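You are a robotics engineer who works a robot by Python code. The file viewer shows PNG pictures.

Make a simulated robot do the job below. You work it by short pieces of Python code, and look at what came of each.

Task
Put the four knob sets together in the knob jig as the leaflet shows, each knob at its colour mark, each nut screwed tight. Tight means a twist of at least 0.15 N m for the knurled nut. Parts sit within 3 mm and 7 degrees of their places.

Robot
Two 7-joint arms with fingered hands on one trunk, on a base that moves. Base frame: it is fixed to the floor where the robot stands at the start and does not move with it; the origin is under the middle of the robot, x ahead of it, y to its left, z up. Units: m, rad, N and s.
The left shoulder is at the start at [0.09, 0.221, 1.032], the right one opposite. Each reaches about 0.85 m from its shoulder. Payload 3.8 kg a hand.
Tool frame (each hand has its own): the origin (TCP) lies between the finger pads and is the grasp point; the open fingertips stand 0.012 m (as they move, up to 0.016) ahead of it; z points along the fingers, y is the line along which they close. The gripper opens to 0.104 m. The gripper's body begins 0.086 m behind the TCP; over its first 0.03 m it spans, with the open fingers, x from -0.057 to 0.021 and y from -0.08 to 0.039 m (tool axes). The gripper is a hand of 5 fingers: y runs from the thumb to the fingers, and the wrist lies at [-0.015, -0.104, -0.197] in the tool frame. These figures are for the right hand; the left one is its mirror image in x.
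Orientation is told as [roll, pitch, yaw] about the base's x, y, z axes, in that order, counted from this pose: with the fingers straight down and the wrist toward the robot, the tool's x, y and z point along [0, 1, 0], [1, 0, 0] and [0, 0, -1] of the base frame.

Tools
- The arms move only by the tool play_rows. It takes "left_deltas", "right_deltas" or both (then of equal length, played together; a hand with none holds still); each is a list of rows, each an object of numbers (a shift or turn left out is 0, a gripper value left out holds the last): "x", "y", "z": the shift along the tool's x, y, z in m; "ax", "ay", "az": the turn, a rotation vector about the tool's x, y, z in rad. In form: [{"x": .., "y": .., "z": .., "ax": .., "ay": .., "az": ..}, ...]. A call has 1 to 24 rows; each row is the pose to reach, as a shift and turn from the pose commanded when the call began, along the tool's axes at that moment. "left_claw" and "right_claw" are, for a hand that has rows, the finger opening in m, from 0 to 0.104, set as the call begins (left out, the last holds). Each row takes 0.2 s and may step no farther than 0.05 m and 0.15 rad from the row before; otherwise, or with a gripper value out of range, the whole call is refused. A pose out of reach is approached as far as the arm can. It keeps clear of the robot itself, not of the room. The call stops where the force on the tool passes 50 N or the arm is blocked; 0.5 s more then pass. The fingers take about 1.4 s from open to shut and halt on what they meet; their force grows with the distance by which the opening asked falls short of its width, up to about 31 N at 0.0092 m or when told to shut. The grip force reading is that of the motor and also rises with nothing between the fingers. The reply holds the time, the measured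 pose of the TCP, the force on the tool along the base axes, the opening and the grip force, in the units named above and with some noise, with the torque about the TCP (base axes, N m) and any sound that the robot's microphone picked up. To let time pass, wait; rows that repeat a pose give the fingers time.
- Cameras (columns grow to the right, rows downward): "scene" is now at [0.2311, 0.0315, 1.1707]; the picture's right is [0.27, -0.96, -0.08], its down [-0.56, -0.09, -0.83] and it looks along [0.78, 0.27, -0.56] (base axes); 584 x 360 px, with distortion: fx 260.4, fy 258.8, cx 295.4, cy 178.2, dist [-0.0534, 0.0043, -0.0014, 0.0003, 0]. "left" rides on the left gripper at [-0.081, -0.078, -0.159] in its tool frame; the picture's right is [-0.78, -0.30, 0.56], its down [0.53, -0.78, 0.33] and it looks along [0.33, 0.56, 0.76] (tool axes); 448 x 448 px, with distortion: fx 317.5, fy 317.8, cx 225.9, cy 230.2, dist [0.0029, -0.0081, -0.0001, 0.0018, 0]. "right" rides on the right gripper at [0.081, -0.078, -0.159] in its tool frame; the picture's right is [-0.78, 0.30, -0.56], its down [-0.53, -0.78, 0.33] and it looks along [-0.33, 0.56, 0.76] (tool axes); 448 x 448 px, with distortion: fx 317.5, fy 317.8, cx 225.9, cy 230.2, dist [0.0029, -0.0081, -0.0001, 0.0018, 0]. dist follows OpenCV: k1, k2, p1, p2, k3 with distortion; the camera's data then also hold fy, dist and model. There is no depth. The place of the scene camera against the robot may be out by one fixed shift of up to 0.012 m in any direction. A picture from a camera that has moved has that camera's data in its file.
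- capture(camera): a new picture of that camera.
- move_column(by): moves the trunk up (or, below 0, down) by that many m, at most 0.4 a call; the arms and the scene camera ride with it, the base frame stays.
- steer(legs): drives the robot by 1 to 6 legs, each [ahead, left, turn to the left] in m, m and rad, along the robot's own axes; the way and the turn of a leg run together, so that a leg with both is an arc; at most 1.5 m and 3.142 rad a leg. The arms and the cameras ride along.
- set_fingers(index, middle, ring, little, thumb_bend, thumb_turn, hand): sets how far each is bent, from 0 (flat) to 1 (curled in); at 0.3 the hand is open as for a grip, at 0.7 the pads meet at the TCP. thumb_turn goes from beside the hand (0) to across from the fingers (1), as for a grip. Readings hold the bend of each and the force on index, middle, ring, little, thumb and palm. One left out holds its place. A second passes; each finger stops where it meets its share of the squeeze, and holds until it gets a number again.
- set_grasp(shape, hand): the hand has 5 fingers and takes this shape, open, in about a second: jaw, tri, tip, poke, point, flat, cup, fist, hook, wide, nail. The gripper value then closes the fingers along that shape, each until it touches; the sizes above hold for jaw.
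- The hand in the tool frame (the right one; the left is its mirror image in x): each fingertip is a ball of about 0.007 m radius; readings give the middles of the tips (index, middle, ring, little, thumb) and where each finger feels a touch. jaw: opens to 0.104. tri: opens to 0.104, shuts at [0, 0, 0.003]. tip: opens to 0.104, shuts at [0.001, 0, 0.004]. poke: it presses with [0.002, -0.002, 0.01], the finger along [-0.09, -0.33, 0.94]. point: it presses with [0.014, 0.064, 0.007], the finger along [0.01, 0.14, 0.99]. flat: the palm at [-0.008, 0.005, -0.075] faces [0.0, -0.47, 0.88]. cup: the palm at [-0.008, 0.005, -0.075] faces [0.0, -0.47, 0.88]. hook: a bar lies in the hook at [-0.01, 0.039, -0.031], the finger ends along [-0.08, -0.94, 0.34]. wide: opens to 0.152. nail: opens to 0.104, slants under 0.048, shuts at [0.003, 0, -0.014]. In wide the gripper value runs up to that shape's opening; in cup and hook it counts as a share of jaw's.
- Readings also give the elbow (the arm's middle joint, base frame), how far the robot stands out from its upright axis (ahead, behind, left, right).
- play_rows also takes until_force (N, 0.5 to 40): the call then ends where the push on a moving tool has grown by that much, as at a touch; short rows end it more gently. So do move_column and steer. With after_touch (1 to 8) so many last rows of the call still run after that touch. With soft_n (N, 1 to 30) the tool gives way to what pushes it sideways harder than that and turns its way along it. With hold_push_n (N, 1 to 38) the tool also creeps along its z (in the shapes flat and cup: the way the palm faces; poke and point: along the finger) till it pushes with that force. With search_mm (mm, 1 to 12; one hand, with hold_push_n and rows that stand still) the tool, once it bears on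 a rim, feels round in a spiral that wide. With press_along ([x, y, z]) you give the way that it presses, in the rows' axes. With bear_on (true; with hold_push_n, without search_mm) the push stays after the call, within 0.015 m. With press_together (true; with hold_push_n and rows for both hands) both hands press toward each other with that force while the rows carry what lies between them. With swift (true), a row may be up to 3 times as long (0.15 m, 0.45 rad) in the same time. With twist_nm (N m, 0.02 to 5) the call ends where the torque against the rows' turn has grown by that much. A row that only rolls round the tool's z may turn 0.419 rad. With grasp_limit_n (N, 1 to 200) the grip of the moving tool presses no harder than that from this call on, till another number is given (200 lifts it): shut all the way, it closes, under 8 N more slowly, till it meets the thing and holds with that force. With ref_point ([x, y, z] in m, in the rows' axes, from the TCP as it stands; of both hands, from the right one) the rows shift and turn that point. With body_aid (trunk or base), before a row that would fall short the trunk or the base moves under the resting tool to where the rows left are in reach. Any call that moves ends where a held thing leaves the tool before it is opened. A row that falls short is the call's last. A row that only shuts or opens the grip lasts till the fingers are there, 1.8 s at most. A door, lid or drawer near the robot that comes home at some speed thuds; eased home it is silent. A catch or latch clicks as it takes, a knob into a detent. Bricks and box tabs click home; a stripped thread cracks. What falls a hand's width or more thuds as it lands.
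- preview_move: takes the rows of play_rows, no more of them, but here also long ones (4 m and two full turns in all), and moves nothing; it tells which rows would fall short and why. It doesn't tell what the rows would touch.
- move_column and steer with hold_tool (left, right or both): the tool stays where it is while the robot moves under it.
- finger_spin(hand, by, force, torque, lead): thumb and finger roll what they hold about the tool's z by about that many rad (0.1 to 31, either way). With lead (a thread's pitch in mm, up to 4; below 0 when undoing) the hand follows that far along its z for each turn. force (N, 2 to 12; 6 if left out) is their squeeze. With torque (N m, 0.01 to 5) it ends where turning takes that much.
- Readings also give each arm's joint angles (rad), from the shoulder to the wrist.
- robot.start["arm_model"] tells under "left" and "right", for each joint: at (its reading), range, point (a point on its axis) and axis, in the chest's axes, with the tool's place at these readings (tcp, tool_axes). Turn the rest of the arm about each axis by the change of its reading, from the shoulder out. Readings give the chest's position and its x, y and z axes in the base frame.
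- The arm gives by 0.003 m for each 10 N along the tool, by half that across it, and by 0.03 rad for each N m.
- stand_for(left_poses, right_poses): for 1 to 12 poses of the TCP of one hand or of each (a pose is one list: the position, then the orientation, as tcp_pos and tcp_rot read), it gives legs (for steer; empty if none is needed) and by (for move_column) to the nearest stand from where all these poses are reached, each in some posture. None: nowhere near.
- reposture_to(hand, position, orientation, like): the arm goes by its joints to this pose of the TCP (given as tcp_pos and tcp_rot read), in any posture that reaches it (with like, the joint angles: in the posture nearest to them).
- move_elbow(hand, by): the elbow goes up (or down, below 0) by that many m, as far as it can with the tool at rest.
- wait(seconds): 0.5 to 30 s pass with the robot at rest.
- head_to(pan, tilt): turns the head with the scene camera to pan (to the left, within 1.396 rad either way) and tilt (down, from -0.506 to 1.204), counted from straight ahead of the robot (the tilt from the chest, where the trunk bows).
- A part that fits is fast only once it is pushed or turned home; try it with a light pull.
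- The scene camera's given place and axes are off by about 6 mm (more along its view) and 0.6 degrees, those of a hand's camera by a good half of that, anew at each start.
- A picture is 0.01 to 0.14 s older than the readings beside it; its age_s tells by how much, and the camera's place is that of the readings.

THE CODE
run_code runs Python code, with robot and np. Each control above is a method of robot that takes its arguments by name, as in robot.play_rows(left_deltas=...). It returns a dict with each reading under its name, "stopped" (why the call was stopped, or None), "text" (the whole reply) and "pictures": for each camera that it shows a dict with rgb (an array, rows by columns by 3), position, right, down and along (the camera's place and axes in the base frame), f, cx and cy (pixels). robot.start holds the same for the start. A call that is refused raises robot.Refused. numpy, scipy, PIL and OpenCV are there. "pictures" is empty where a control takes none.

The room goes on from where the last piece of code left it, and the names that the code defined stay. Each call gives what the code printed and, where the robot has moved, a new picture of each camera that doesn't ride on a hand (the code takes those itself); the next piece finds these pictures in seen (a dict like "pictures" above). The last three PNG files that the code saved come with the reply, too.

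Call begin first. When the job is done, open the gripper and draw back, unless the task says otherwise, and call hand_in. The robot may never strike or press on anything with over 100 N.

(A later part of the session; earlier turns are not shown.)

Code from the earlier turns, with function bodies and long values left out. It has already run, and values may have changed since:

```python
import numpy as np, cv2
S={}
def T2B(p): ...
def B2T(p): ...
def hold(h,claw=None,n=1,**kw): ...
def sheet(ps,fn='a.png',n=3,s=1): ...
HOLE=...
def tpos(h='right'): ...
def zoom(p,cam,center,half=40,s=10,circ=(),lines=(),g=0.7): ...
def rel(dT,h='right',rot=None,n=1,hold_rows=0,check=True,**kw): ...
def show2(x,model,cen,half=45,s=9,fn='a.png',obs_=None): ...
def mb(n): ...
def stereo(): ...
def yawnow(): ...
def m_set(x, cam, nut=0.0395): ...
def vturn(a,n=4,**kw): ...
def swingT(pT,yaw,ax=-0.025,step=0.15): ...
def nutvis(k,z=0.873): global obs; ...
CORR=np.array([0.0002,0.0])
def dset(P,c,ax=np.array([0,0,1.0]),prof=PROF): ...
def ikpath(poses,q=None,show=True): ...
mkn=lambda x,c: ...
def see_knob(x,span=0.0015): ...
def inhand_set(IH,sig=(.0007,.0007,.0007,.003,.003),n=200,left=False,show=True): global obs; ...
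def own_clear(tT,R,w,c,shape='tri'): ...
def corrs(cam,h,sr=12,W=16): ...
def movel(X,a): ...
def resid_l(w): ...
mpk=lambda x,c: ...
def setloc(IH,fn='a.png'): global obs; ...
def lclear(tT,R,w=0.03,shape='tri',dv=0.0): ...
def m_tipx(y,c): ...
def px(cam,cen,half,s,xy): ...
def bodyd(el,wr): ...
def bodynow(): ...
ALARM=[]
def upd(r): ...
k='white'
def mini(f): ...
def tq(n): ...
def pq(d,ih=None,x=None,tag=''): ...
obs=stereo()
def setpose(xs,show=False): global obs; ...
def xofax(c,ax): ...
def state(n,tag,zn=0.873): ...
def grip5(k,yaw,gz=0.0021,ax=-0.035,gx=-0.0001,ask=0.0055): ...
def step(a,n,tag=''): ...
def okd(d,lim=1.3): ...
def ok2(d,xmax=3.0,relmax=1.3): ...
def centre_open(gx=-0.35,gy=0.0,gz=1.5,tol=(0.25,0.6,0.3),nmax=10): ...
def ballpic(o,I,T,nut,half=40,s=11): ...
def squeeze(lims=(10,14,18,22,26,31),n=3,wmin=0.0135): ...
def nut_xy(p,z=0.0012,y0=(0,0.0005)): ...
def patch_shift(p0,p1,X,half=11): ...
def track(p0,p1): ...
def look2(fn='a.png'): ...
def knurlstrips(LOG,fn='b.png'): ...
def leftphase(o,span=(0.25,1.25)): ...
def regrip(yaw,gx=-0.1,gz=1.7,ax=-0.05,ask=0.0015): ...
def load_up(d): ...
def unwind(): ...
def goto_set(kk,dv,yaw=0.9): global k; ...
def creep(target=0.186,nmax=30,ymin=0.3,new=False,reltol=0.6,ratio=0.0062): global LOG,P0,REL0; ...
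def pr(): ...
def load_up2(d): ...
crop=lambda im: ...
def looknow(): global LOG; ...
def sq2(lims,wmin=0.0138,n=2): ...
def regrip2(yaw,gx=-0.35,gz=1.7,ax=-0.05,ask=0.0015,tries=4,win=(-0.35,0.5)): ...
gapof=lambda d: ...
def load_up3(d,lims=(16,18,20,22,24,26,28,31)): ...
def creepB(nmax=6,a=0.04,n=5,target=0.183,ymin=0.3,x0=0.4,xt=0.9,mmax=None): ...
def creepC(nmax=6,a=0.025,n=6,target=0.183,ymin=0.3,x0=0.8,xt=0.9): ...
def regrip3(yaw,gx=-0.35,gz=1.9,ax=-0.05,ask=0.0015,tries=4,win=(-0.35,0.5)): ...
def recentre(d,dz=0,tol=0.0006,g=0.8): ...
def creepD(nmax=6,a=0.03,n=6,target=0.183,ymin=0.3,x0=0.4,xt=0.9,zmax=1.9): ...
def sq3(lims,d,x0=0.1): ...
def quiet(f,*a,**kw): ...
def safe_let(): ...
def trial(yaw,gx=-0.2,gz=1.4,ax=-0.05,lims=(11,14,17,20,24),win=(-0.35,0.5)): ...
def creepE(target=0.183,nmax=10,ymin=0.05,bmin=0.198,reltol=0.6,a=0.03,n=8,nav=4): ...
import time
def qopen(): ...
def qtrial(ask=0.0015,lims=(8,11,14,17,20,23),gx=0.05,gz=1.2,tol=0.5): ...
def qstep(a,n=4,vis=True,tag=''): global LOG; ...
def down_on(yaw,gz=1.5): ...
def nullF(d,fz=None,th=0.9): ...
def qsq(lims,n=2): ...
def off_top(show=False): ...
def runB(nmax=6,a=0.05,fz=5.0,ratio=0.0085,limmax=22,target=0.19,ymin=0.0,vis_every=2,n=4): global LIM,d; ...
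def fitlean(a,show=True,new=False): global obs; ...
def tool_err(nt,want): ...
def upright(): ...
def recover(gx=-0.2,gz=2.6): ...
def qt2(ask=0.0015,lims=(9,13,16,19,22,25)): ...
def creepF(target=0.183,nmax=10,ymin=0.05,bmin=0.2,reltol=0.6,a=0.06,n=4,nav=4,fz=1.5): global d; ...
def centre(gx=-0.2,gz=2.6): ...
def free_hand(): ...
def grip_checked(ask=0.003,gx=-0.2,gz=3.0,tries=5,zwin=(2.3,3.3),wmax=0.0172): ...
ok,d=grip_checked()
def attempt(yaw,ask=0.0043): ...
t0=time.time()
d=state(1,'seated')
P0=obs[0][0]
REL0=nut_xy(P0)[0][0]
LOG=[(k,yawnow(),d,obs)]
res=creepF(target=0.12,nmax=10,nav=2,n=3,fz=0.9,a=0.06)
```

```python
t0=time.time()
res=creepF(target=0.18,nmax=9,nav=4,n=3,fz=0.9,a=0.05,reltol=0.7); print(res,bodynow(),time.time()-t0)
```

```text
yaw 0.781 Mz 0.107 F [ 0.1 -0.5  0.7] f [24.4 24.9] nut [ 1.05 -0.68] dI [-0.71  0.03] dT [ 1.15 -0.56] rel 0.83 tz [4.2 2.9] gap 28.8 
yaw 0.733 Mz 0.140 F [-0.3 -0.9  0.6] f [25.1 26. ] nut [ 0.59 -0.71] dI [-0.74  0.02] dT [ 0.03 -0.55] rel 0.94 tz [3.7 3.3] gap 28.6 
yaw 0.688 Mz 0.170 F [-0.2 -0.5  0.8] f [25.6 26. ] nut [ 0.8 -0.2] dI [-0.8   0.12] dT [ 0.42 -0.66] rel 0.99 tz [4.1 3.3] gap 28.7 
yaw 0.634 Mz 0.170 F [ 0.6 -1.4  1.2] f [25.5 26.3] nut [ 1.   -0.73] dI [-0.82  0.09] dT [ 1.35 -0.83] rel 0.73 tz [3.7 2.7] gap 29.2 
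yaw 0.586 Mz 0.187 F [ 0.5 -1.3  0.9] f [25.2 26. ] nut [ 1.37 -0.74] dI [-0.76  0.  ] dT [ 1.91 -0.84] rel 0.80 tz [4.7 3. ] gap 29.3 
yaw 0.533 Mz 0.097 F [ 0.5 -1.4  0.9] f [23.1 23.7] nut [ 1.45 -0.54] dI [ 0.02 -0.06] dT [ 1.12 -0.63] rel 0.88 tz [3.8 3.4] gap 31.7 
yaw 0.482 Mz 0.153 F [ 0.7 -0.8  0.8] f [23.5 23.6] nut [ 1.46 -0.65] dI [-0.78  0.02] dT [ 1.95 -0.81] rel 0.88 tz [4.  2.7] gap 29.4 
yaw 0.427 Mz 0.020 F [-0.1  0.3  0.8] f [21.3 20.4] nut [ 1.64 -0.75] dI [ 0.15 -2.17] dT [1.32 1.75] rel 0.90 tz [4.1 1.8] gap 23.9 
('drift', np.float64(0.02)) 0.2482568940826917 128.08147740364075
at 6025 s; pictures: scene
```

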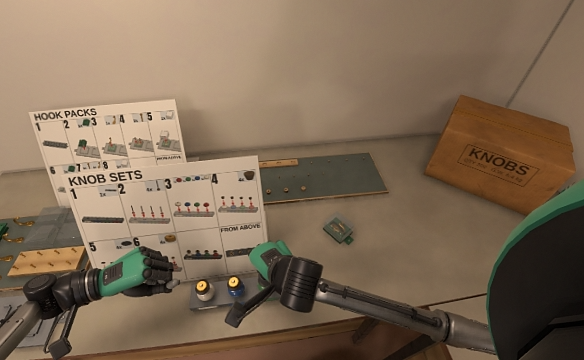

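```python
t0=time.time()
print(free_hand(),ALARM)
goto_set('red',-0.14)
print(upright()); print(np.round(leftphase(obs[1])[:2],3))
show2(np.r_[HOLE[k][:2],0.8336,0,0],m_set,T2B(np.r_[HOLE[k][:2],0.854]),half=64,s=7)
print(time.time()-t0)
```

```text
[0.594  0.2188 2.6186] []
[-0.072, 1.084, -0.639, 2.258, 0.487, -0.806, 0.421] 0.33507745765622426
[-0.7289  0.9923 52.1621]
[-0.106 -0.8  ]
28.70600438117981
at 6034 s; pictures: scene, a.png
```

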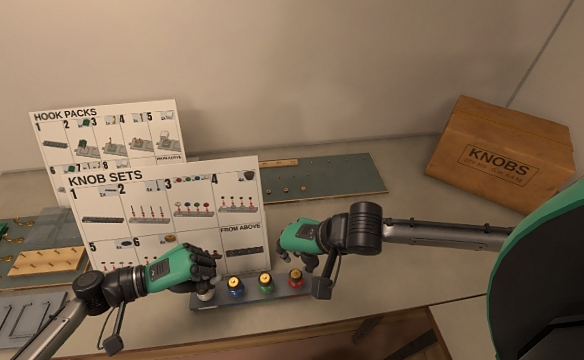

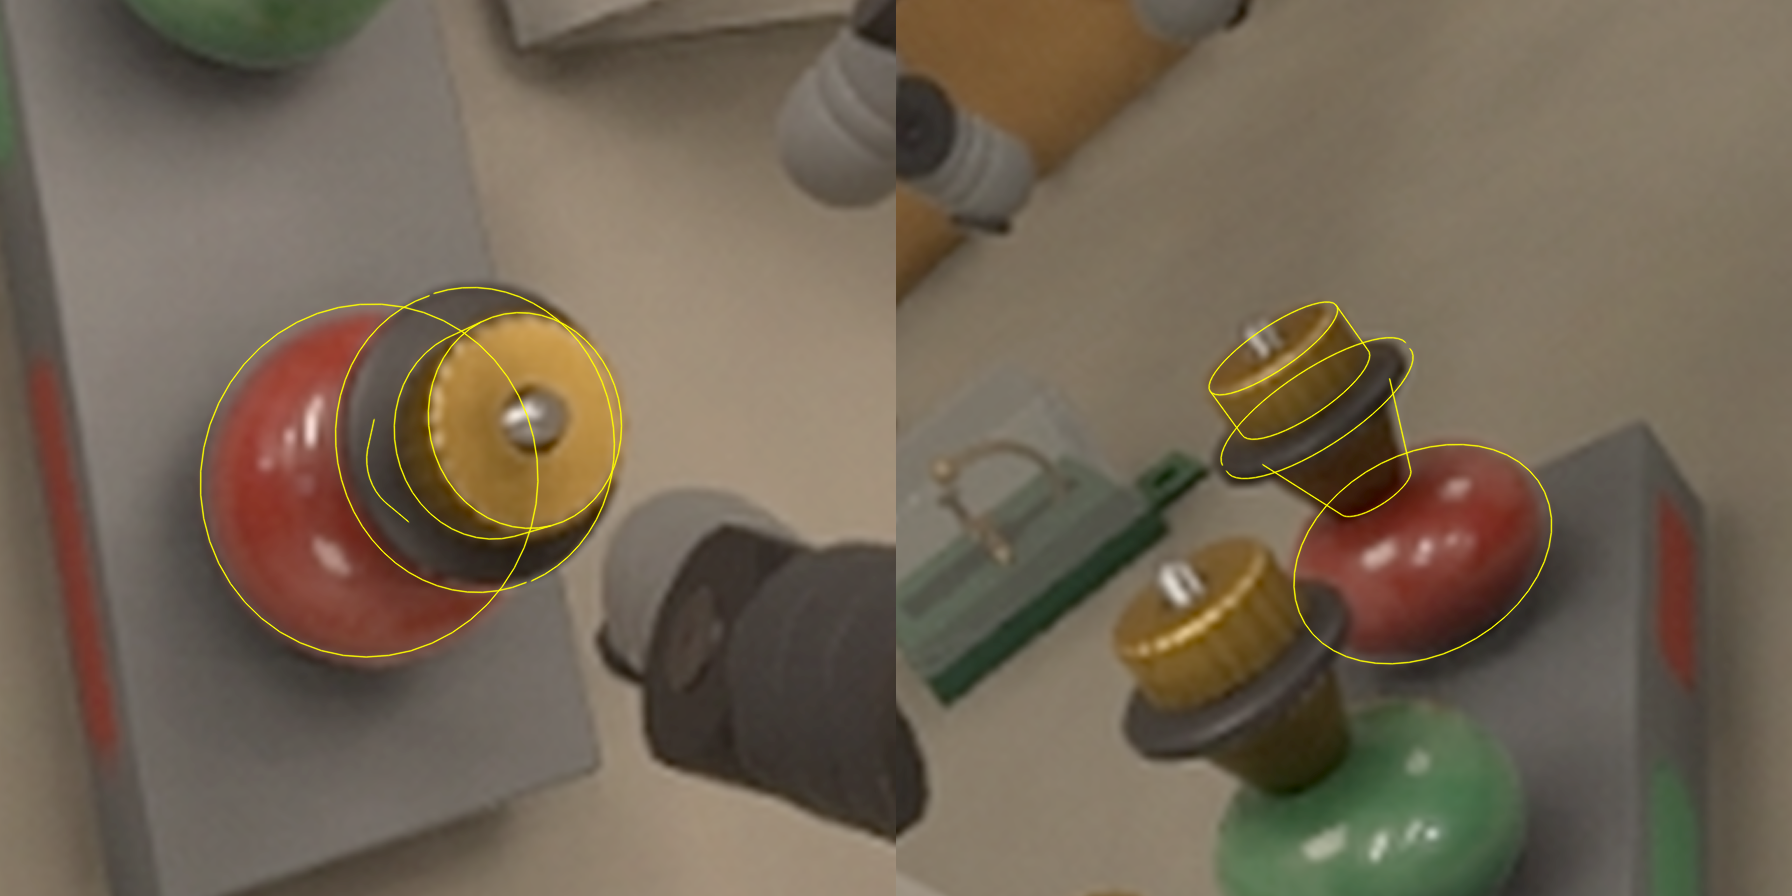

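```python
t0=time.time()
swingT(np.r_[HOLE[k][:2]+CORR,0.892],1.3,ax=-0.05); print(S['right_joint angles'],bodynow())
res,d=attempt(1.3,ask=0.0038); print(res,ALARM)
print(time.time()-t0)
```

```text
[0.15, 1.141, -0.871, 2.072, 0.976, -0.557, -0.239] 0.3747155107571073
  5N nut [-0.31 -1.96  2.61] abs z 0.8733 off [ 0.3 -2.1] tp [[1.2, 9.8, 3.6], [0.0, -11.6, 3.4]] T [[0.6, 12.7, 5.0], [-0.2, -18.2, 3.3]] w 0.0138 Fz -0.2
  5N nut [0.63 1.05 2.91] abs z 0.8729 off [0.2 0.9] tp [[-0.0, 12.1, 3.3], [-0.0, -9.8, 3.6]] T [[0.1, 16.2, 4.3], [0.5, -15.0, 2.5]] w 0.0183 Fz -0.3
  5N nut [-0.15  0.66  2.91] abs z 0.8728 off [0.1 0.4] tp [[0.2, 11.2, 4.4], [-0.2, -10.2, 3.2]] T [[-0.7, 15.7, 3.9], [0.2, -15.5, 3.6]] w 0.0163 Fz 0.3
  9 N: f [9. 9.] gap 30.2 Mz 0.010 F [-0.2 -0.2  0.1] tx [-0.5  0.1] ty [ 10.6 -10.3] tz [3.8 2.9]
  13 N: f [12. 12.] gap 30.2 Mz 0.010 F [-0.  -0.   0.1] tx [-0.5 -0.2] ty [ 10.5 -10.3] tz [3.5 3.1]
  16 N: f [15. 16.] gap 30.2 Mz 0.010 F [ 0.2  0.  -0.1] tx [ 0.3 -0.5] ty [10.9 -9.4] tz [3.7 3.4]
  19 N: f [18. 18.] gap 28.9 Mz 0.010 F [ 0.1 -0.4  0.5] tx [0.4 0.3] ty [ 11.1 -10.2] tz [3.5 3. ]
  22 N: f [20. 21.] gap 29.6 Mz 0.000 F [-0.1 -0.3 -0.3] tx [-0.4  0.1] ty [ 10.9 -10.4] tz [3.6 3.6]
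  25 N: f [23. 24.] gap 29.0 Mz 0.010 F [0.1 0.1 0.2] tx [0.7 0.2] ty [ 10.5 -10.4] tz [4.3 2.7]
  28 N: f [26. 26.] gap 29.9 Mz 0.020 F [-0.  -0.2 -0. ] tx [-0.3  1.1] ty [ 10.7 -10.1] tz [3.4 3.6]
  31 N: f [28. 28.] gap 27.7 Mz -0.030 F [-0.  -0.4 -0.4] tx [ 1.5 -0.7] ty [11.1 -9.9] tz [3.9 2.9]
A []
168.59719347953796
at 6070 s; pictures: scene
```

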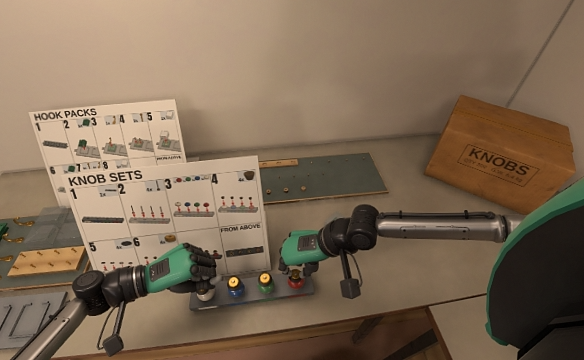

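```python
t0=time.time()
def creepG(target=0.176,nmax=10,ymin=0.05,bmin=0.2,reltol=0.7,nav=3,fz=0.9):
    global d
    f0=min(d['f'])
    for i in range(nmax):
        m=LOG[-1][2]['m']; a=0.06 if m<0.13 else (0.04 if m<0.165 else 0.015); n=3 if m<0.13 else 5
        if yawnow()-a<ymin or bodynow()<bmin: return 'range'
        nullF(d,fz=fz,th=1.4)
        r=vturn(a,n=2); d=tq(n); m=d['m']; ob_=stereo(); nn,fi,ft=track(P0,ob_[0][0]); rel_=nn[0]-(fi[0]+ft[0])/2; ph=leftphase(ob_[1])
        d['x']=np.r_[HOLE[k][:2],0.873,0,0]; LOG.append((k,yawnow(),d,ob_))
        print('yaw %.3f Mz %.3f ph %.3f'%(yawnow(),m,ph[0]),'F',np.round(d['F'],1),'f',np.round(d['f'],1),'nut',np.round(nn,2),'rel %.2f'%rel_,'tz',np.round(d['tp'][:,2],1),'gap %.1f'%gapof(d),r['stopped'] or '')
        if abs(rel_-REL0)>reltol or abs(nn[0])>2.5 or min(d['fl'])<0.78*f0 or r['stopped'] or ALARM or gapof(d)<26.3: return 'drift'
        last=[l[2]['m'] for l in LOG[-nav:]]
        if len(last)==nav and np.mean(last)>=target: return 'target %.3f'%np.mean(last)
    return 'n'
def start_creep():
    global d,P0,REL0,LOG
    for i in range(2):
        if d['F'][2]>0.4: break
        rel([0,0,-0.0004],n=1); d=tq(2); print('push',np.round(d['F'],1))
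    d=state(1,'seated'); d['m']=0.0; P0=obs[0][0]; REL0=nut_xy(P0)[0][0]; print('rel0',REL0,'ph',leftphase(obs[1])[0]); LOG=[(k,yawnow(),d,obs)]
start_creep(); res=creepG(nmax=11); print(res,bodynow(),time.time()-t0)
```

```text
push [ 0.2 -0.6  0.2]
push [-0.3 -0.8  0.9]
seated yaw 1.304 Mz 0.010(n1) Mxy [-0.08  0.01] F [-0.3 -0.8  1.4] f [28.2 29. ] I [ 1.1 14.4  3.9] T [ -0.2 -13.3   3.6] tI [ 1.3 11.1  4.1] tT [  0.2 -10.2   3. ] nut [0.1 0.4 2.5] [0.2 0.9] 0.8727
rel0 0.6253445682791238 ph -0.015968790429599655
yaw 1.246 Mz -0.003 ph 0.123 F [-0.1 -0.6  0.8] f [28.6 29. ] nut [ 0.52 -0.21] rel 0.79 tz [4.  2.9] gap 27.7 
yaw 1.182 Mz 0.010 ph 0.101 F [ 0.2 -1.   2.9] f [28.5 29.7] nut [ 0.94 -0.18] rel 0.68 tz [4.3 2.9] gap 30.3 
yaw 1.124 Mz 0.020 ph 0.086 F [ 0.7 -0.9  0.8] f [28.6 29.4] nut [ 0.59 -0.33] rel 0.57 tz [4.5 2.8] gap 28.4 
yaw 1.065 Mz 0.043 ph 0.085 F [ 0.2 -1.   1. ] f [28.9 29.8] nut [ 0.25 -0.01] rel 0.59 tz [4.2 3.2] gap 27.7 
yaw 1.007 Mz 0.103 ph 0.021 F [-0.  -1.4  0.7] f [29.1 30.5] nut [ 0.31 -0.31] rel 0.61 tz [4.1 2.8] gap 28.5 
yaw 0.947 Mz 0.173 ph -0.003 F [ 0.4 -2.   1.3] f [28.8 31. ] nut [ 0.28 -0.3 ] rel 0.46 tz [3.8 2.9] gap 28.9 
yaw 0.933 Mz 0.180 ph -0.012 F [ 0.3 -0.9  1.1] f [29.7 30.4] nut [ 0.39 -0.35] rel 0.43 tz [3.7 3. ] gap 28.9 
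yaw 0.918 Mz 0.108 ph -0.119 F [ 0.9 -0.7  0.7] f [27.6 27.9] nut [ 1.24 -0.52] rel 0.58 tz [4.1 2.8] gap 28.8 
yaw 0.853 Mz 0.090 ph 0.053 F [ 0.  -0.4  0.7] f [28.5 28.9] nut [ 0.19 -0.59] rel 0.36 tz [3.8 2.9] gap 29.2 
yaw 0.800 Mz 0.083 ph 0.033 F [-0.2 -0.6  0.8] f [29.2 29.8] nut [ 0.05 -0.51] rel 0.35 tz [4.  3.1] gap 28.8 
yaw 0.737 Mz 0.200 ph 0.013 F [-0.3 -0.5  1.1] f [30.2 30.5] nut [ 0.71 -0.51] rel 0.47 tz [4.  2.8] gap 28.5 
n 0.31306369103094356 251.85232973098755
at 6108 s; pictures: scene
```

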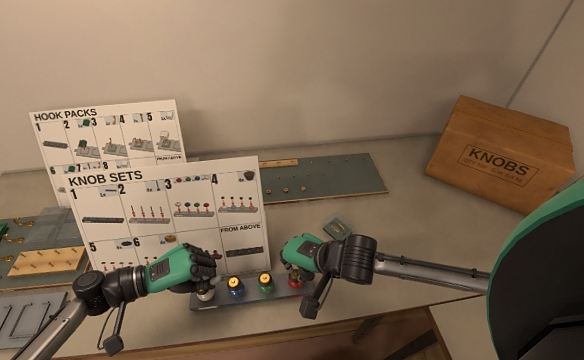

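```python
t0=time.time()
d=tq(5); print('Mz %.3f'%d['m'],np.round(d['F'],1),gapof(d),np.round(d['tp'],1).tolist())
for i in range(6):
    if d['m']<0.055 or gapof(d)<26.3: break
    vturn(-0.04,n=2); d=tq(3); print('  unwind yaw %.3f Mz %.3f gap %.1f'%(yawnow(),d['m'],gapof(d)))
print(free_hand(), ALARM, time.time()-t0)
```

```text
Mz 0.158 [ 0.5 -1.2  0.9] 29.400000000000002 [[0.0, 11.0, 3.9], [1.2, -10.0, 3.1]]
  unwind yaw 0.773 Mz 0.110 gap 29.4
  unwind yaw 0.813 Mz 0.070 gap 29.2
  unwind yaw 0.851 Mz 0.047 gap 29.3
[-0.0109  0.3478  1.9087] [] 75.28422856330872
at 6121 s; pictures: scene
```

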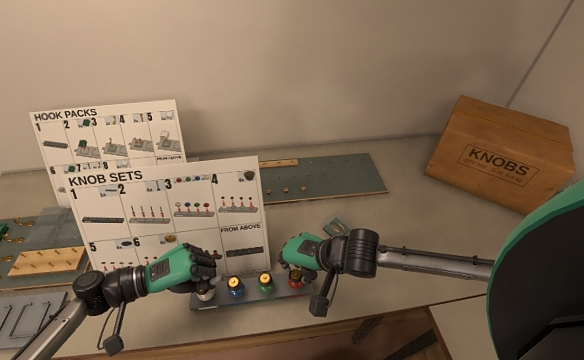

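```python
t0=time.time()
res,d=attempt(1.37,ask=0.0038); print(res,ALARM)
print(time.time()-t0)
```

```text
5N nut [ 0.1  -0.17  3.04] abs z 0.8729 off [-0.1  0.2] tp [[-1.4, 10.9, 4.0], [-0.3, -11.1, 4.4]] T [[-0.2, 15.2, 3.8], [0.4, -15.7, 4.4]] w 0.0126 Fz 0.4
  9 N: f [10. 10.] gap 31.3 Mz 0.000 F [-0.1 -0.7  0.2] tx [-0.2  1.4] ty [ 10.2 -11.4] tz [4.3 2.8]
  13 N: f [13. 13.] gap 31.3 Mz 0.030 F [ 0.3 -0.4 -0.1] tx [0.4 0.7] ty [ 11.6 -11.1] tz [4. 3.]
  16 N: f [16. 16.] gap 30.2 Mz 0.030 F [-0.3 -0.8 -0.3] tx [0.  0.8] ty [ 11.5 -11.2] tz [4.8 3.5]
  19 N: f [18. 18.] gap 29.9 Mz 0.050 F [-0.5 -0.5  0. ] tx [-0.2 -0.1] ty [ 10.9 -11.3] tz [3.8 3.4]
  22 N: f [21. 22.] gap 29.9 Mz 0.050 F [-0.1 -1.   0.4] tx [0.1 0. ] ty [ 11.  -10.1] tz [4.2 2.5]
  25 N: f [23. 24.] gap 29.9 Mz 0.050 F [-0.1 -0.7  0.1] tx [0.5 0.2] ty [ 10.8 -10.8] tz [4.4 4. ]
  28 N: f [26. 26.] gap 29.1 Mz 0.080 F [ 0.4 -0.8  0.2] tx [0.3 0.6] ty [ 11.1 -11.4] tz [4.2 3.1]
  31 N: f [25. 26.] gap 29.1 Mz 0.070 F [ 0.5 -0.4  0.2] tx [0.3 1.3] ty [ 10.4 -11.4] tz [3.9 3.2]
A []
80.19002795219421
at 6135 s; pictures: scene
```

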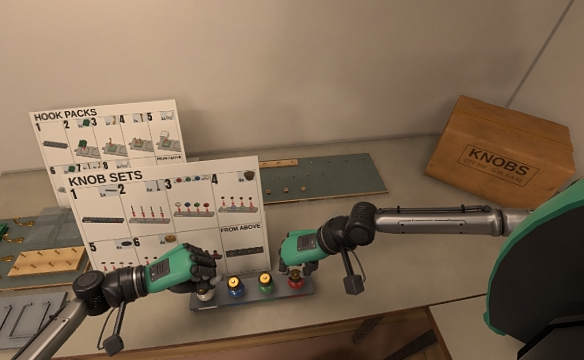

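```python
t0=time.time()
def creepH(nmax=10,a=0.05,n=3,ymin=0.05,bmin=0.2,reltol=0.7,fz=0.9,target=0.18,nav=5,mmax=0.235):
    global d
    f0=min(d['f'])
    for i in range(nmax):
        a_=a if LOG[-1][2]['m']<0.175 else 0.025
        if yawnow()-a_<ymin or bodynow()<bmin: return 'range'
        nullF(d,fz=fz,th=1.4)
        r=vturn(a_,n=2); d=tq(n); m=d['m']; ob_=stereo(); nn,fi,ft=track(P0,ob_[0][0]); rel_=nn[0]-(fi[0]+ft[0])/2; ph=leftphase(ob_[1])
        d['x']=np.r_[HOLE[k][:2],0.873,0,0]; LOG.append((k,yawnow(),d,ob_))
        print('yaw %.3f Mz %.3f'%(yawnow(),m),d['M'][:,2],'ph %.3f'%ph[0],'F',np.round(d['F'],1),'f',np.round(d['f'],1),'nut',np.round(nn,2),'rel %.2f'%rel_,'tz',np.round(d['tp'][:,2],1),'gap %.1f'%gapof(d),r['stopped'] or '')
        if abs(rel_-REL0)>reltol or abs(nn[0])>2.5 or min(d['fl'])<0.78*f0 or r['stopped'] or ALARM or gapof(d)<26.3: return 'drift'
        last=[l[2]['m'] for l in LOG[-nav:]]
        if m>mmax: return 'peak'
        if len(last)==nav and np.mean(last)>=target: return 'target %.3f'%np.mean(last)
    return 'n'
start_creep(); res=creepH(nmax=10); print(res,bodynow(),time.time()-t0)
```

```text
push [ 0.  -0.6 -0.1]
push [ 0.4 -0.8  0.3]
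seated yaw 1.376 Mz 0.080(n1) Mxy [-0.05  0.01] F [ 0.4 -0.6 -0.2] f [25.2 25.9] I [ 0.1 14.1  3.9] T [  0.5 -15.    3.4] tI [-0.5 10.9  4.3] tT [  1.8 -10.8   3.2] nut [ 0.2 -0.2  2.7] [-0.2  0.1] 0.8729
rel0 -0.3659281911488814 ph 0.0027974468093474813
yaw 1.328 Mz 0.130 [0.12 0.15 0.12] ph 0.013 F [-0.3 -1.3  0.8] f [25.8 26.7] nut [-0.52  0.53] rel -0.23 tz [3.9 3.1] gap 29.1 
yaw 1.274 Mz 0.143 [0.1  0.16 0.17] ph 0.003 F [ 0.2 -2.6  0.7] f [25.1 27.5] nut [1.36 0.2 ] rel 1.88 tz [3.9 3. ] gap 29.2 
drift 0.3732414508978287 73.83659267425537
at 6145 s; pictures: scene
```

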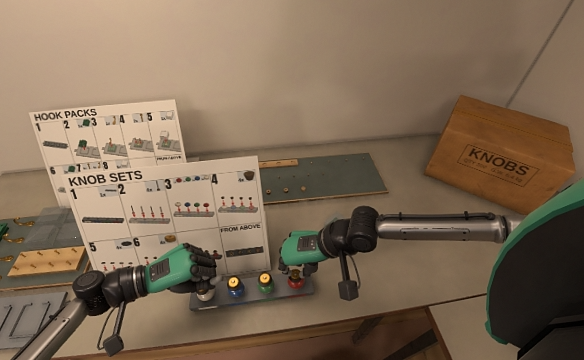

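```python
d=state(3,'check'); print([np.round(nut_xy(obs[0][0],z=z_)[0],2) for z_ in (0.0012,0.0026)], [np.round(nut_xy(P0,z=z_)[0],2) for z_ in (0.0012,0.0026)])
sheet([zoom(p,c,T2B(np.r_[HOLE[k][:2],0.868]),half=45,s=10,g=0.6) for p,c,m in (LOG[0][3][0],obs[0])],'a.png',n=2)
```

```text
check yaw 1.274 Mz 0.167(n3) Mxy [-0.03 -0.01] F [ 0.7 -2.1  1. ] f [25.  27.5] I [ 0.2 14.4  3.5] T [ -0.7 -14.7   3.3] tI [-0.5 11.   4.1] tT [  0.  -10.8   3. ] nut [-0.3 -0.2  3. ] [0.  0.3] 0.8726
[array([ 0.34, -1.01]), array([-0.25, -0.28])] [array([-0.37,  0.76]), array([0.41, 0.18])]
at 6147 s; pictures: scene, a.png
```

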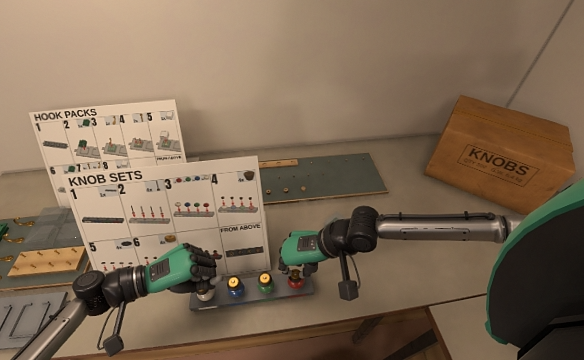

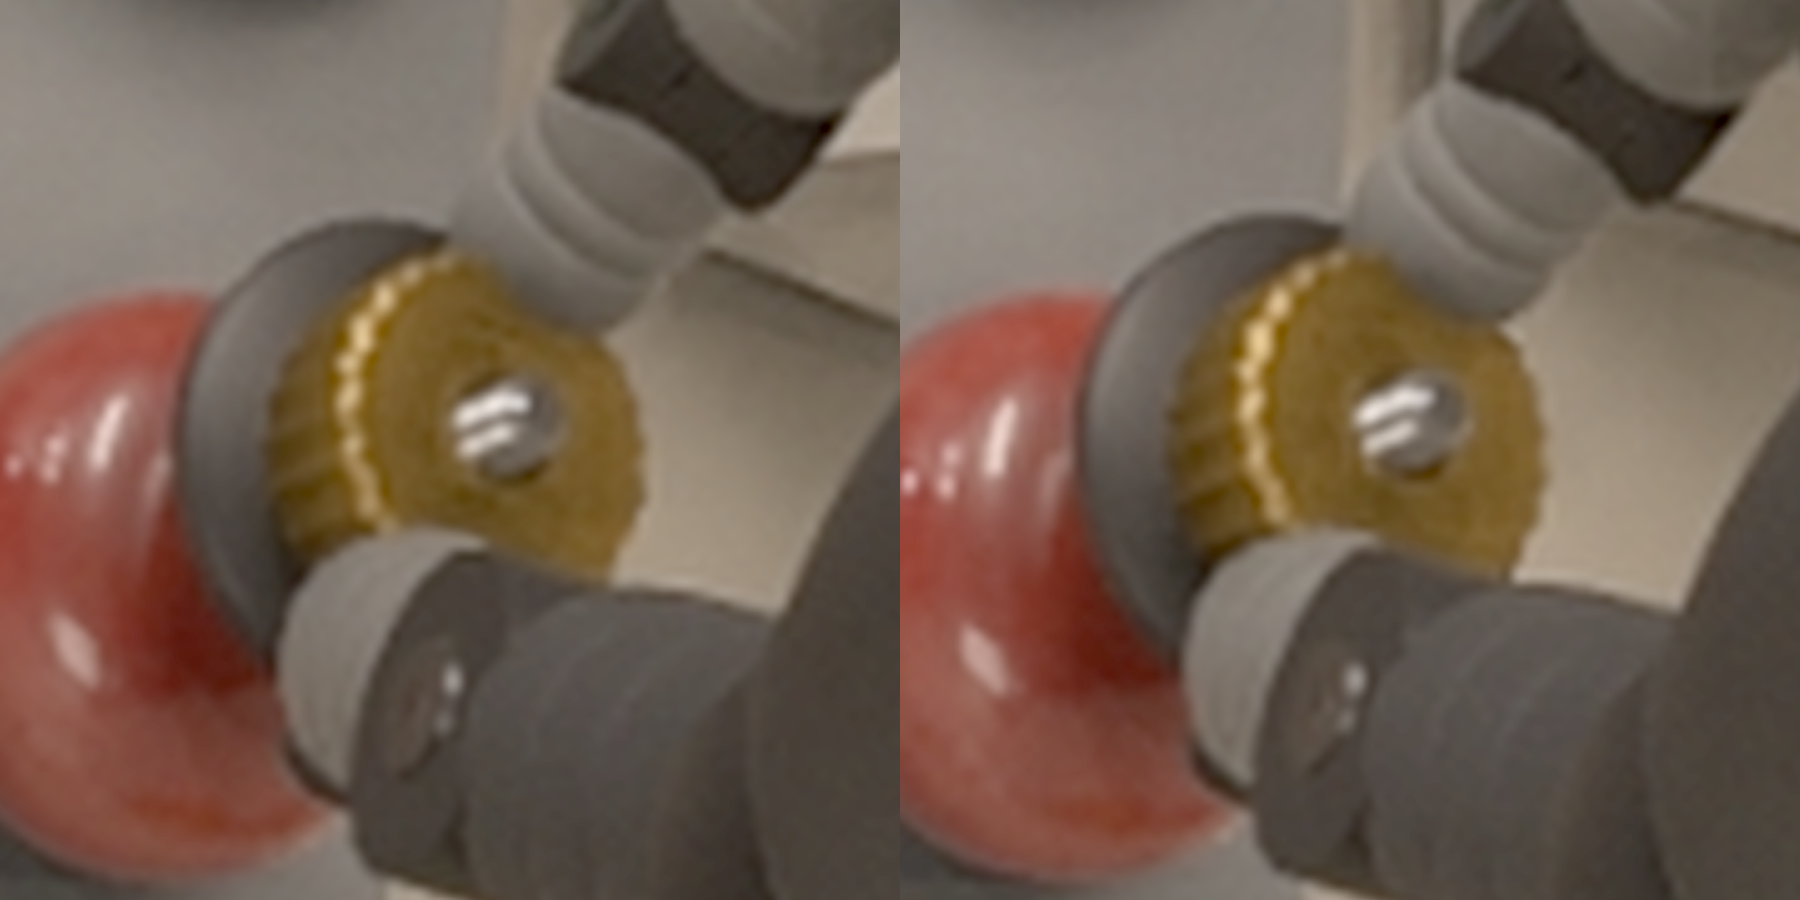

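```python
t0=time.time()
def track(p0,p1):
    n=patch_shift(p0,p1,[0.0,0.0,0.0]); i=patch_shift(p0,p1,[0.001,0.019,-0.002]); t=patch_shift(p0,p1,[0.001,-0.018,-0.001]); return n,i,t
print([ (np.round(track(P0,l[3][0][0]),2)).tolist() for l in LOG]); REL0=0.0
LOG.append((k,yawnow(),d,obs))
res=creepH(nmax=9,reltol=0.9); print(res,bodynow(),time.time()-t0)
```

```text
[[[-0.0, -0.0], [-0.0, -0.0], [-0.0, -0.0]], [[-0.41, 0.12], [-0.06, -0.01], [-0.52, -0.14]], [[-0.61, 0.1], [-0.32, 0.1], [-0.72, -0.21]]]
yaw 1.229 Mz 0.187 [0.16 0.18 0.22] ph -0.077 F [-0.5 -0.7  0.8] f [26.5 27.2] nut [-0.03  0.13] rel 0.00 tz [3.8 3.1] gap 28.5 
yaw 1.204 Mz 0.193 [0.17 0.2  0.21] ph -0.078 F [-0.2 -0.1  0.8] f [27.1 27.2] nut [-0.24  0.22] rel -0.13 tz [4.4 3. ] gap 28.1 
yaw 1.181 Mz 0.197 [0.21 0.18 0.2 ] ph -0.078 F [ 0.1 -1.9  1.2] f [26.2 28.3] nut [-0.5   0.12] rel -0.17 tz [3.8 2.3] gap 28.1 
yaw 1.146 Mz -0.003 [ 0.04 -0.03 -0.02] ph 0.065 F [ 0.8 -0.6  5.1] f [2.3 8.3] nut [-1.02  2.49] rel -3.99 tz [10.3 -0.5] gap -4.4 
drift 0.3587955805168907 86.1410014629364
at 6158 s; pictures: scene
```

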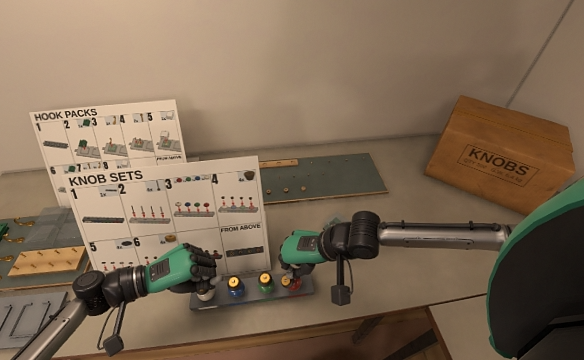

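```python
d=tq(1); print(d['F'], S['right_finger forces'], S.get('right_touch'), S['right_fingertips'], ALARM, tpos())
obs=stereo()
sheet([zoom(p,c,T2B(np.r_[HOLE[k][:2],0.85]),half=90,s=5,g=0.6) for p,c,m in obs],'a.png',n=2)
```

```text
[-0.32  1.35  7.36] [0.0, 0.0, 0.0, 0.1, 25.2, 0.1] [None, None, None, None, [0.0092, 0.0071, -0.0033]] [[0.0034, -0.0025, -0.0011], [-0.0085, -0.0026, -0.0579], [-0.025, -0.0043, -0.0652], [-0.0369, -0.0048, -0.0699], [0.0127, 0.0096, -0.0048]] [] [ 0.7274 -0.3027  0.8795]
at 6160 s; pictures: scene, a.png
```

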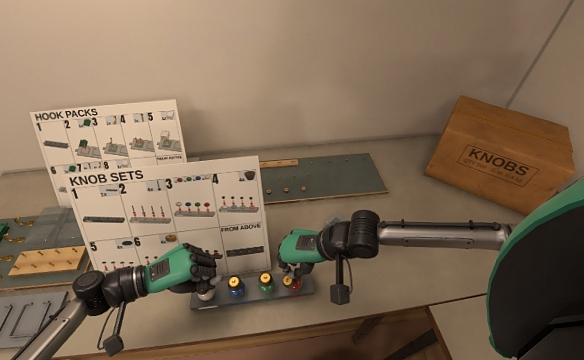

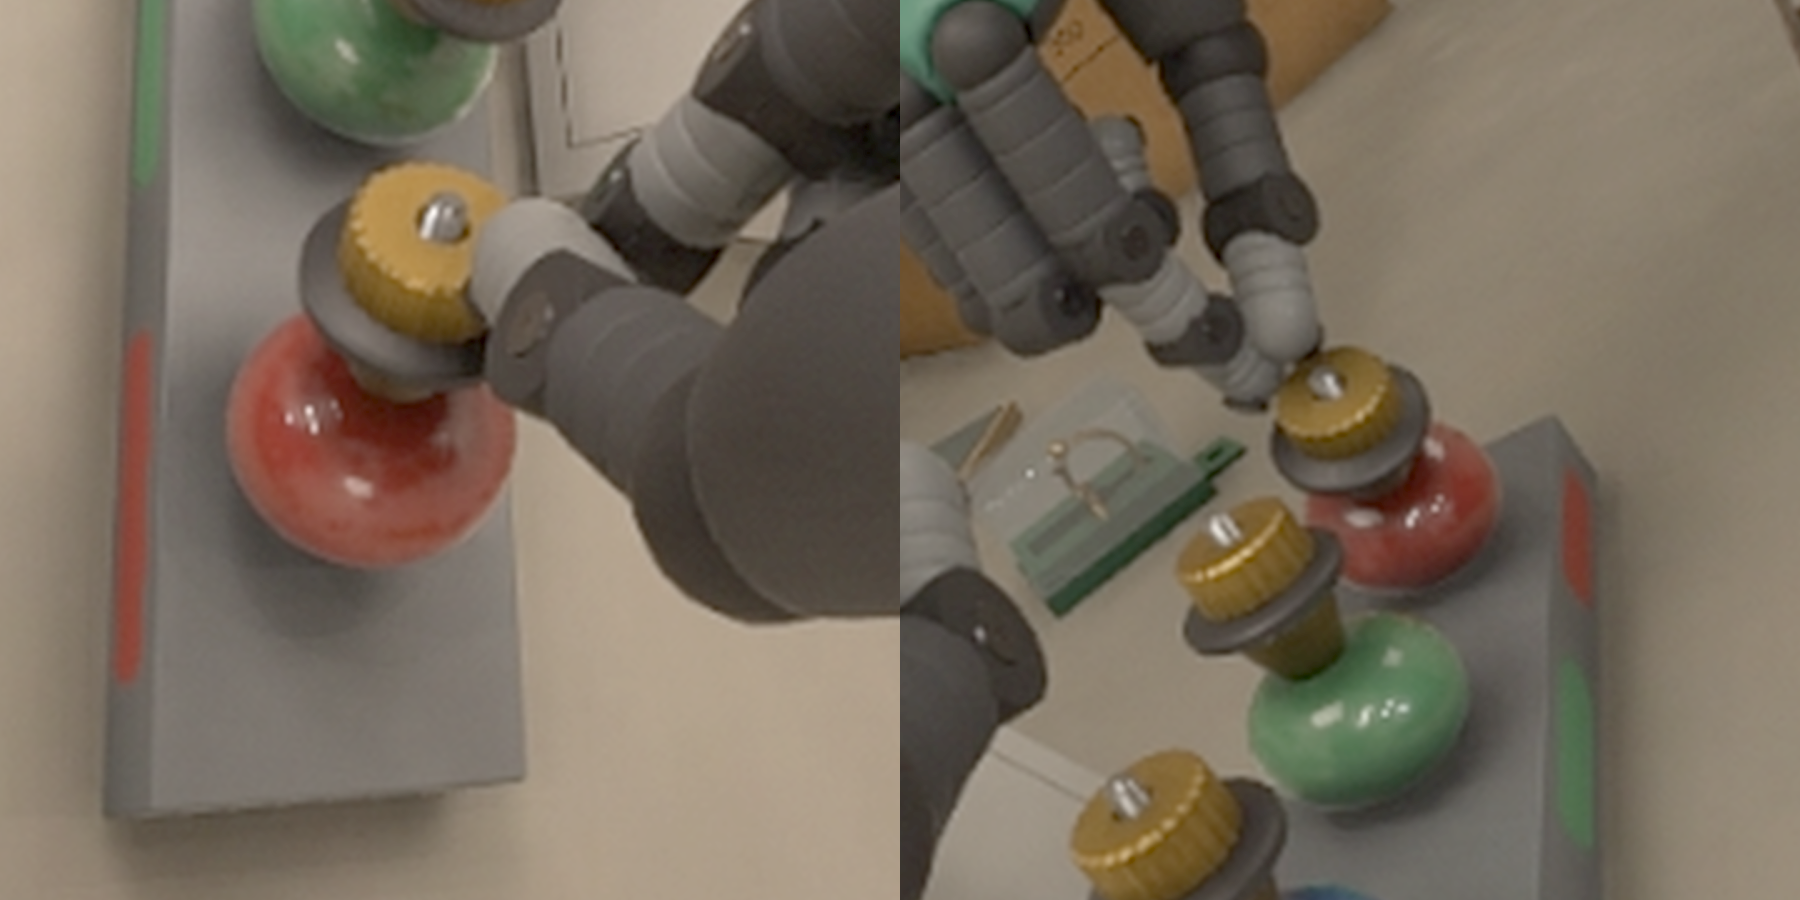

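```python
best=None
for a0 in ([-0.2,0.2,0.96],[-0.15,0.3,0.94]):
    o_=fitlean(a0,show=False)
out=fitlean(o_[1])
```

```text
axis [-0.142  0.227  0.964] lean 15.5 knob-hole [-4.3  6.2 15.6] nut-hole [-9.9 15.2 53.6] in tool [13.   4.4  7.8] sc 0.086
  axis [-0.212  0.405  0.889] lean 27.2 knob-hole [-4.3  6.  15.9] nut-hole [-12.6  22.   51. ] in tool [18.3  9.3 10.8] sc 0.110
  axis [-0.212  0.406  0.889] lean 27.3 knob-hole [-4.3  6.  15.9] nut-hole [-12.6  22.   51. ] in tool [18.3  9.3 10.8] sc 0.110
at 6160 s; pictures: a.png
```

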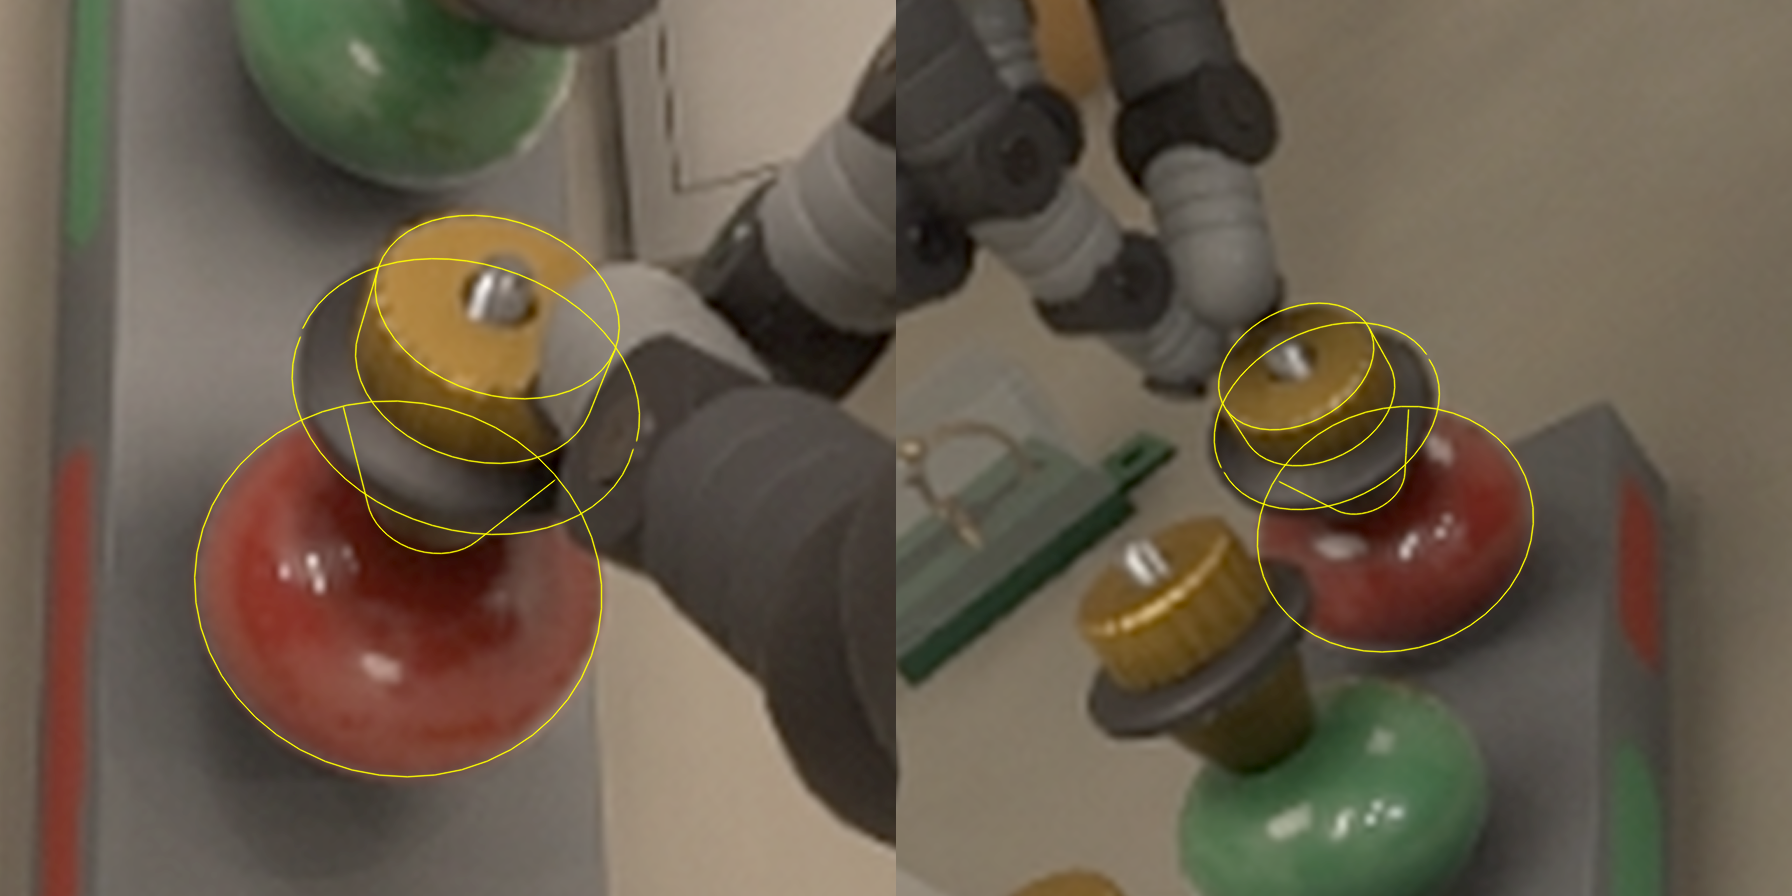

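```python
t0=time.time()
dirb=-out[1][:2]/np.linalg.norm(out[1][:2])
def dragstep(s=0.002,fz=5.5):
    global d
    dz=np.clip((d['F'][2]-fz)*0.00025,-0.0008,0.0005)
    rel([dirb[0]*s,dirb[1]*s,dz],n=2); d=tq(1); print(np.round(tpos(),4),'F',np.round(B2T(d['F']),1),'f',np.round(d['f'],1),np.round(d['T'],1).tolist())
for i in range(3):
    dragstep()
    if d['F'][2]<1.5 or np.linalg.norm(d['F'][:2])>5: break
out=fitlean(out[1]*[0.85,0.85,1],new=True); print(time.time()-t0)
```

```text
[ 0.7281 -0.3071  0.875 ] F [-1.1  0.9  0.2] f [14.8 13.5] [[0.4, 14.1, 5.2], [-3.2, -15.5, 3.8]]
  axis [-0.178  0.384  0.906] lean 25.1 knob-hole [-3.9  8.7 15.2] nut-hole [-10.9  23.9  51. ] in tool [21.1 17.8  4.1] sc 0.064
30.41342830657959
at 6163 s; pictures: scene, a.png
```

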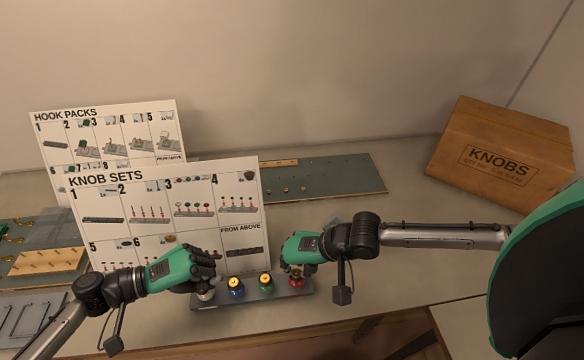

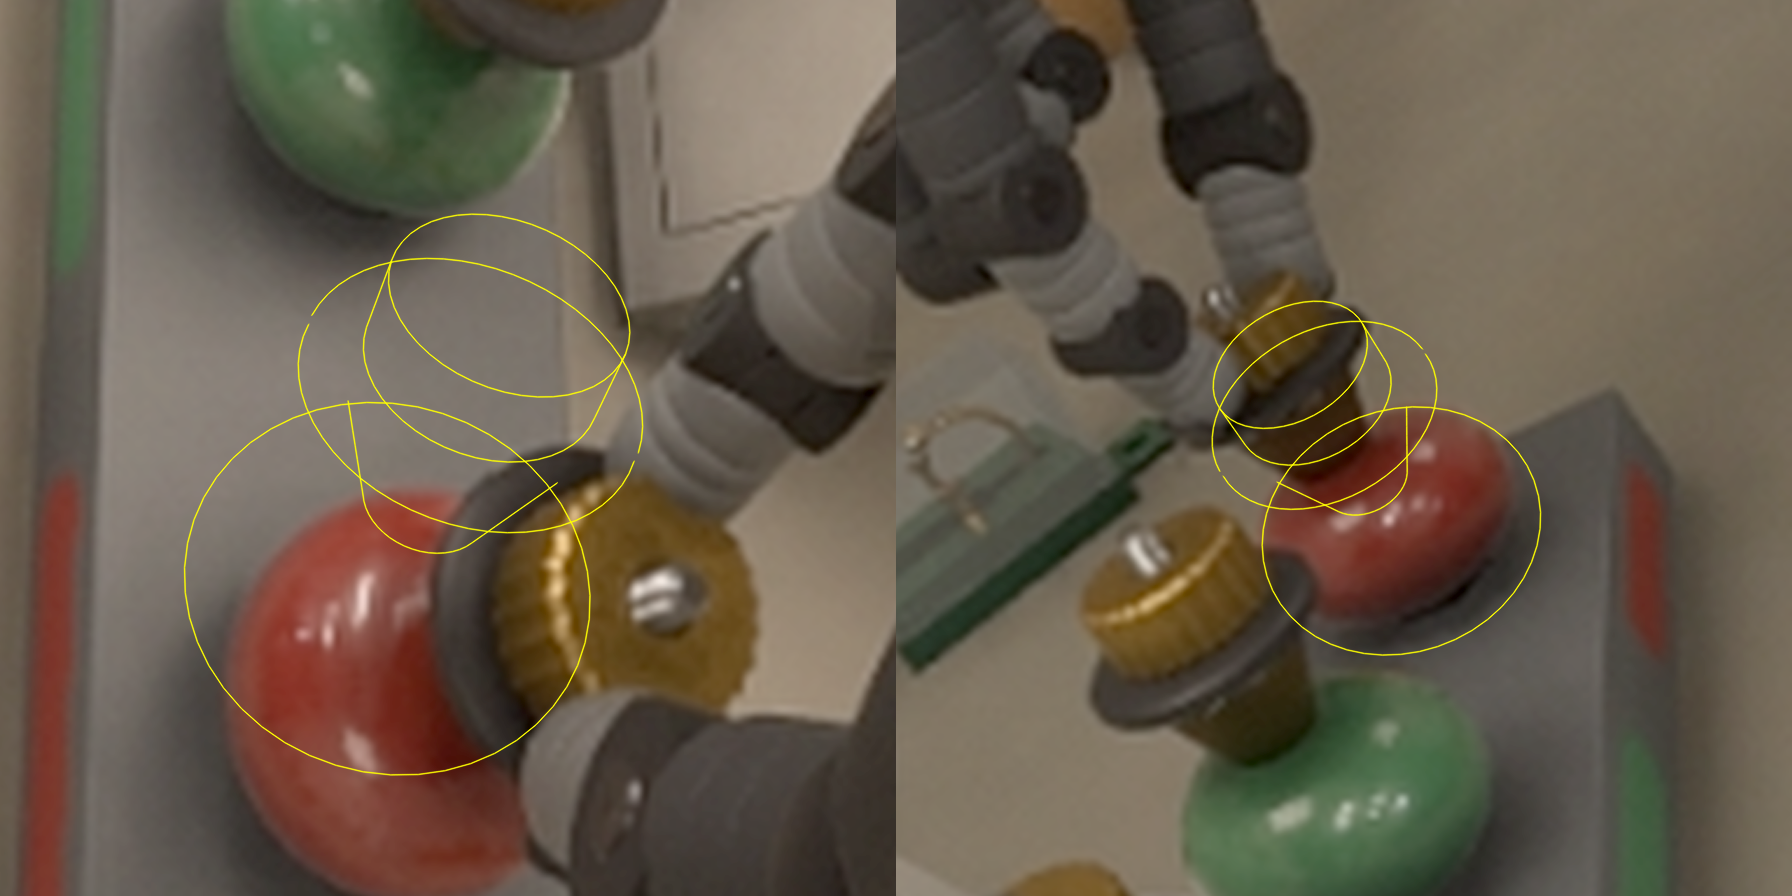

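```python
hold('right',None,n=1,grasp_limit_n=5); d=tq(2); print(np.round(B2T(d['F']),1),np.round(d['f'],1),gapof(d),np.round(d['tp'],1).tolist(),ALARM)
out=fitlean([0.03,-0.04,1],new=True)
```

```text
[ 0.   0.9 -1.1] [9.6 8.1] 31.1 [[-0.0, 10.8, 5.1], [-0.8, -10.1, 4.4]] []
  axis [ 0.027 -0.011  1.   ] lean 1.7 knob-hole [ 0.3 -1.3 12.2] nut-hole [ 1.4 -1.7 51.7] in tool [-0.4  0.3  3.2] sc 0.091
at 6165 s; pictures: scene, a.png
```

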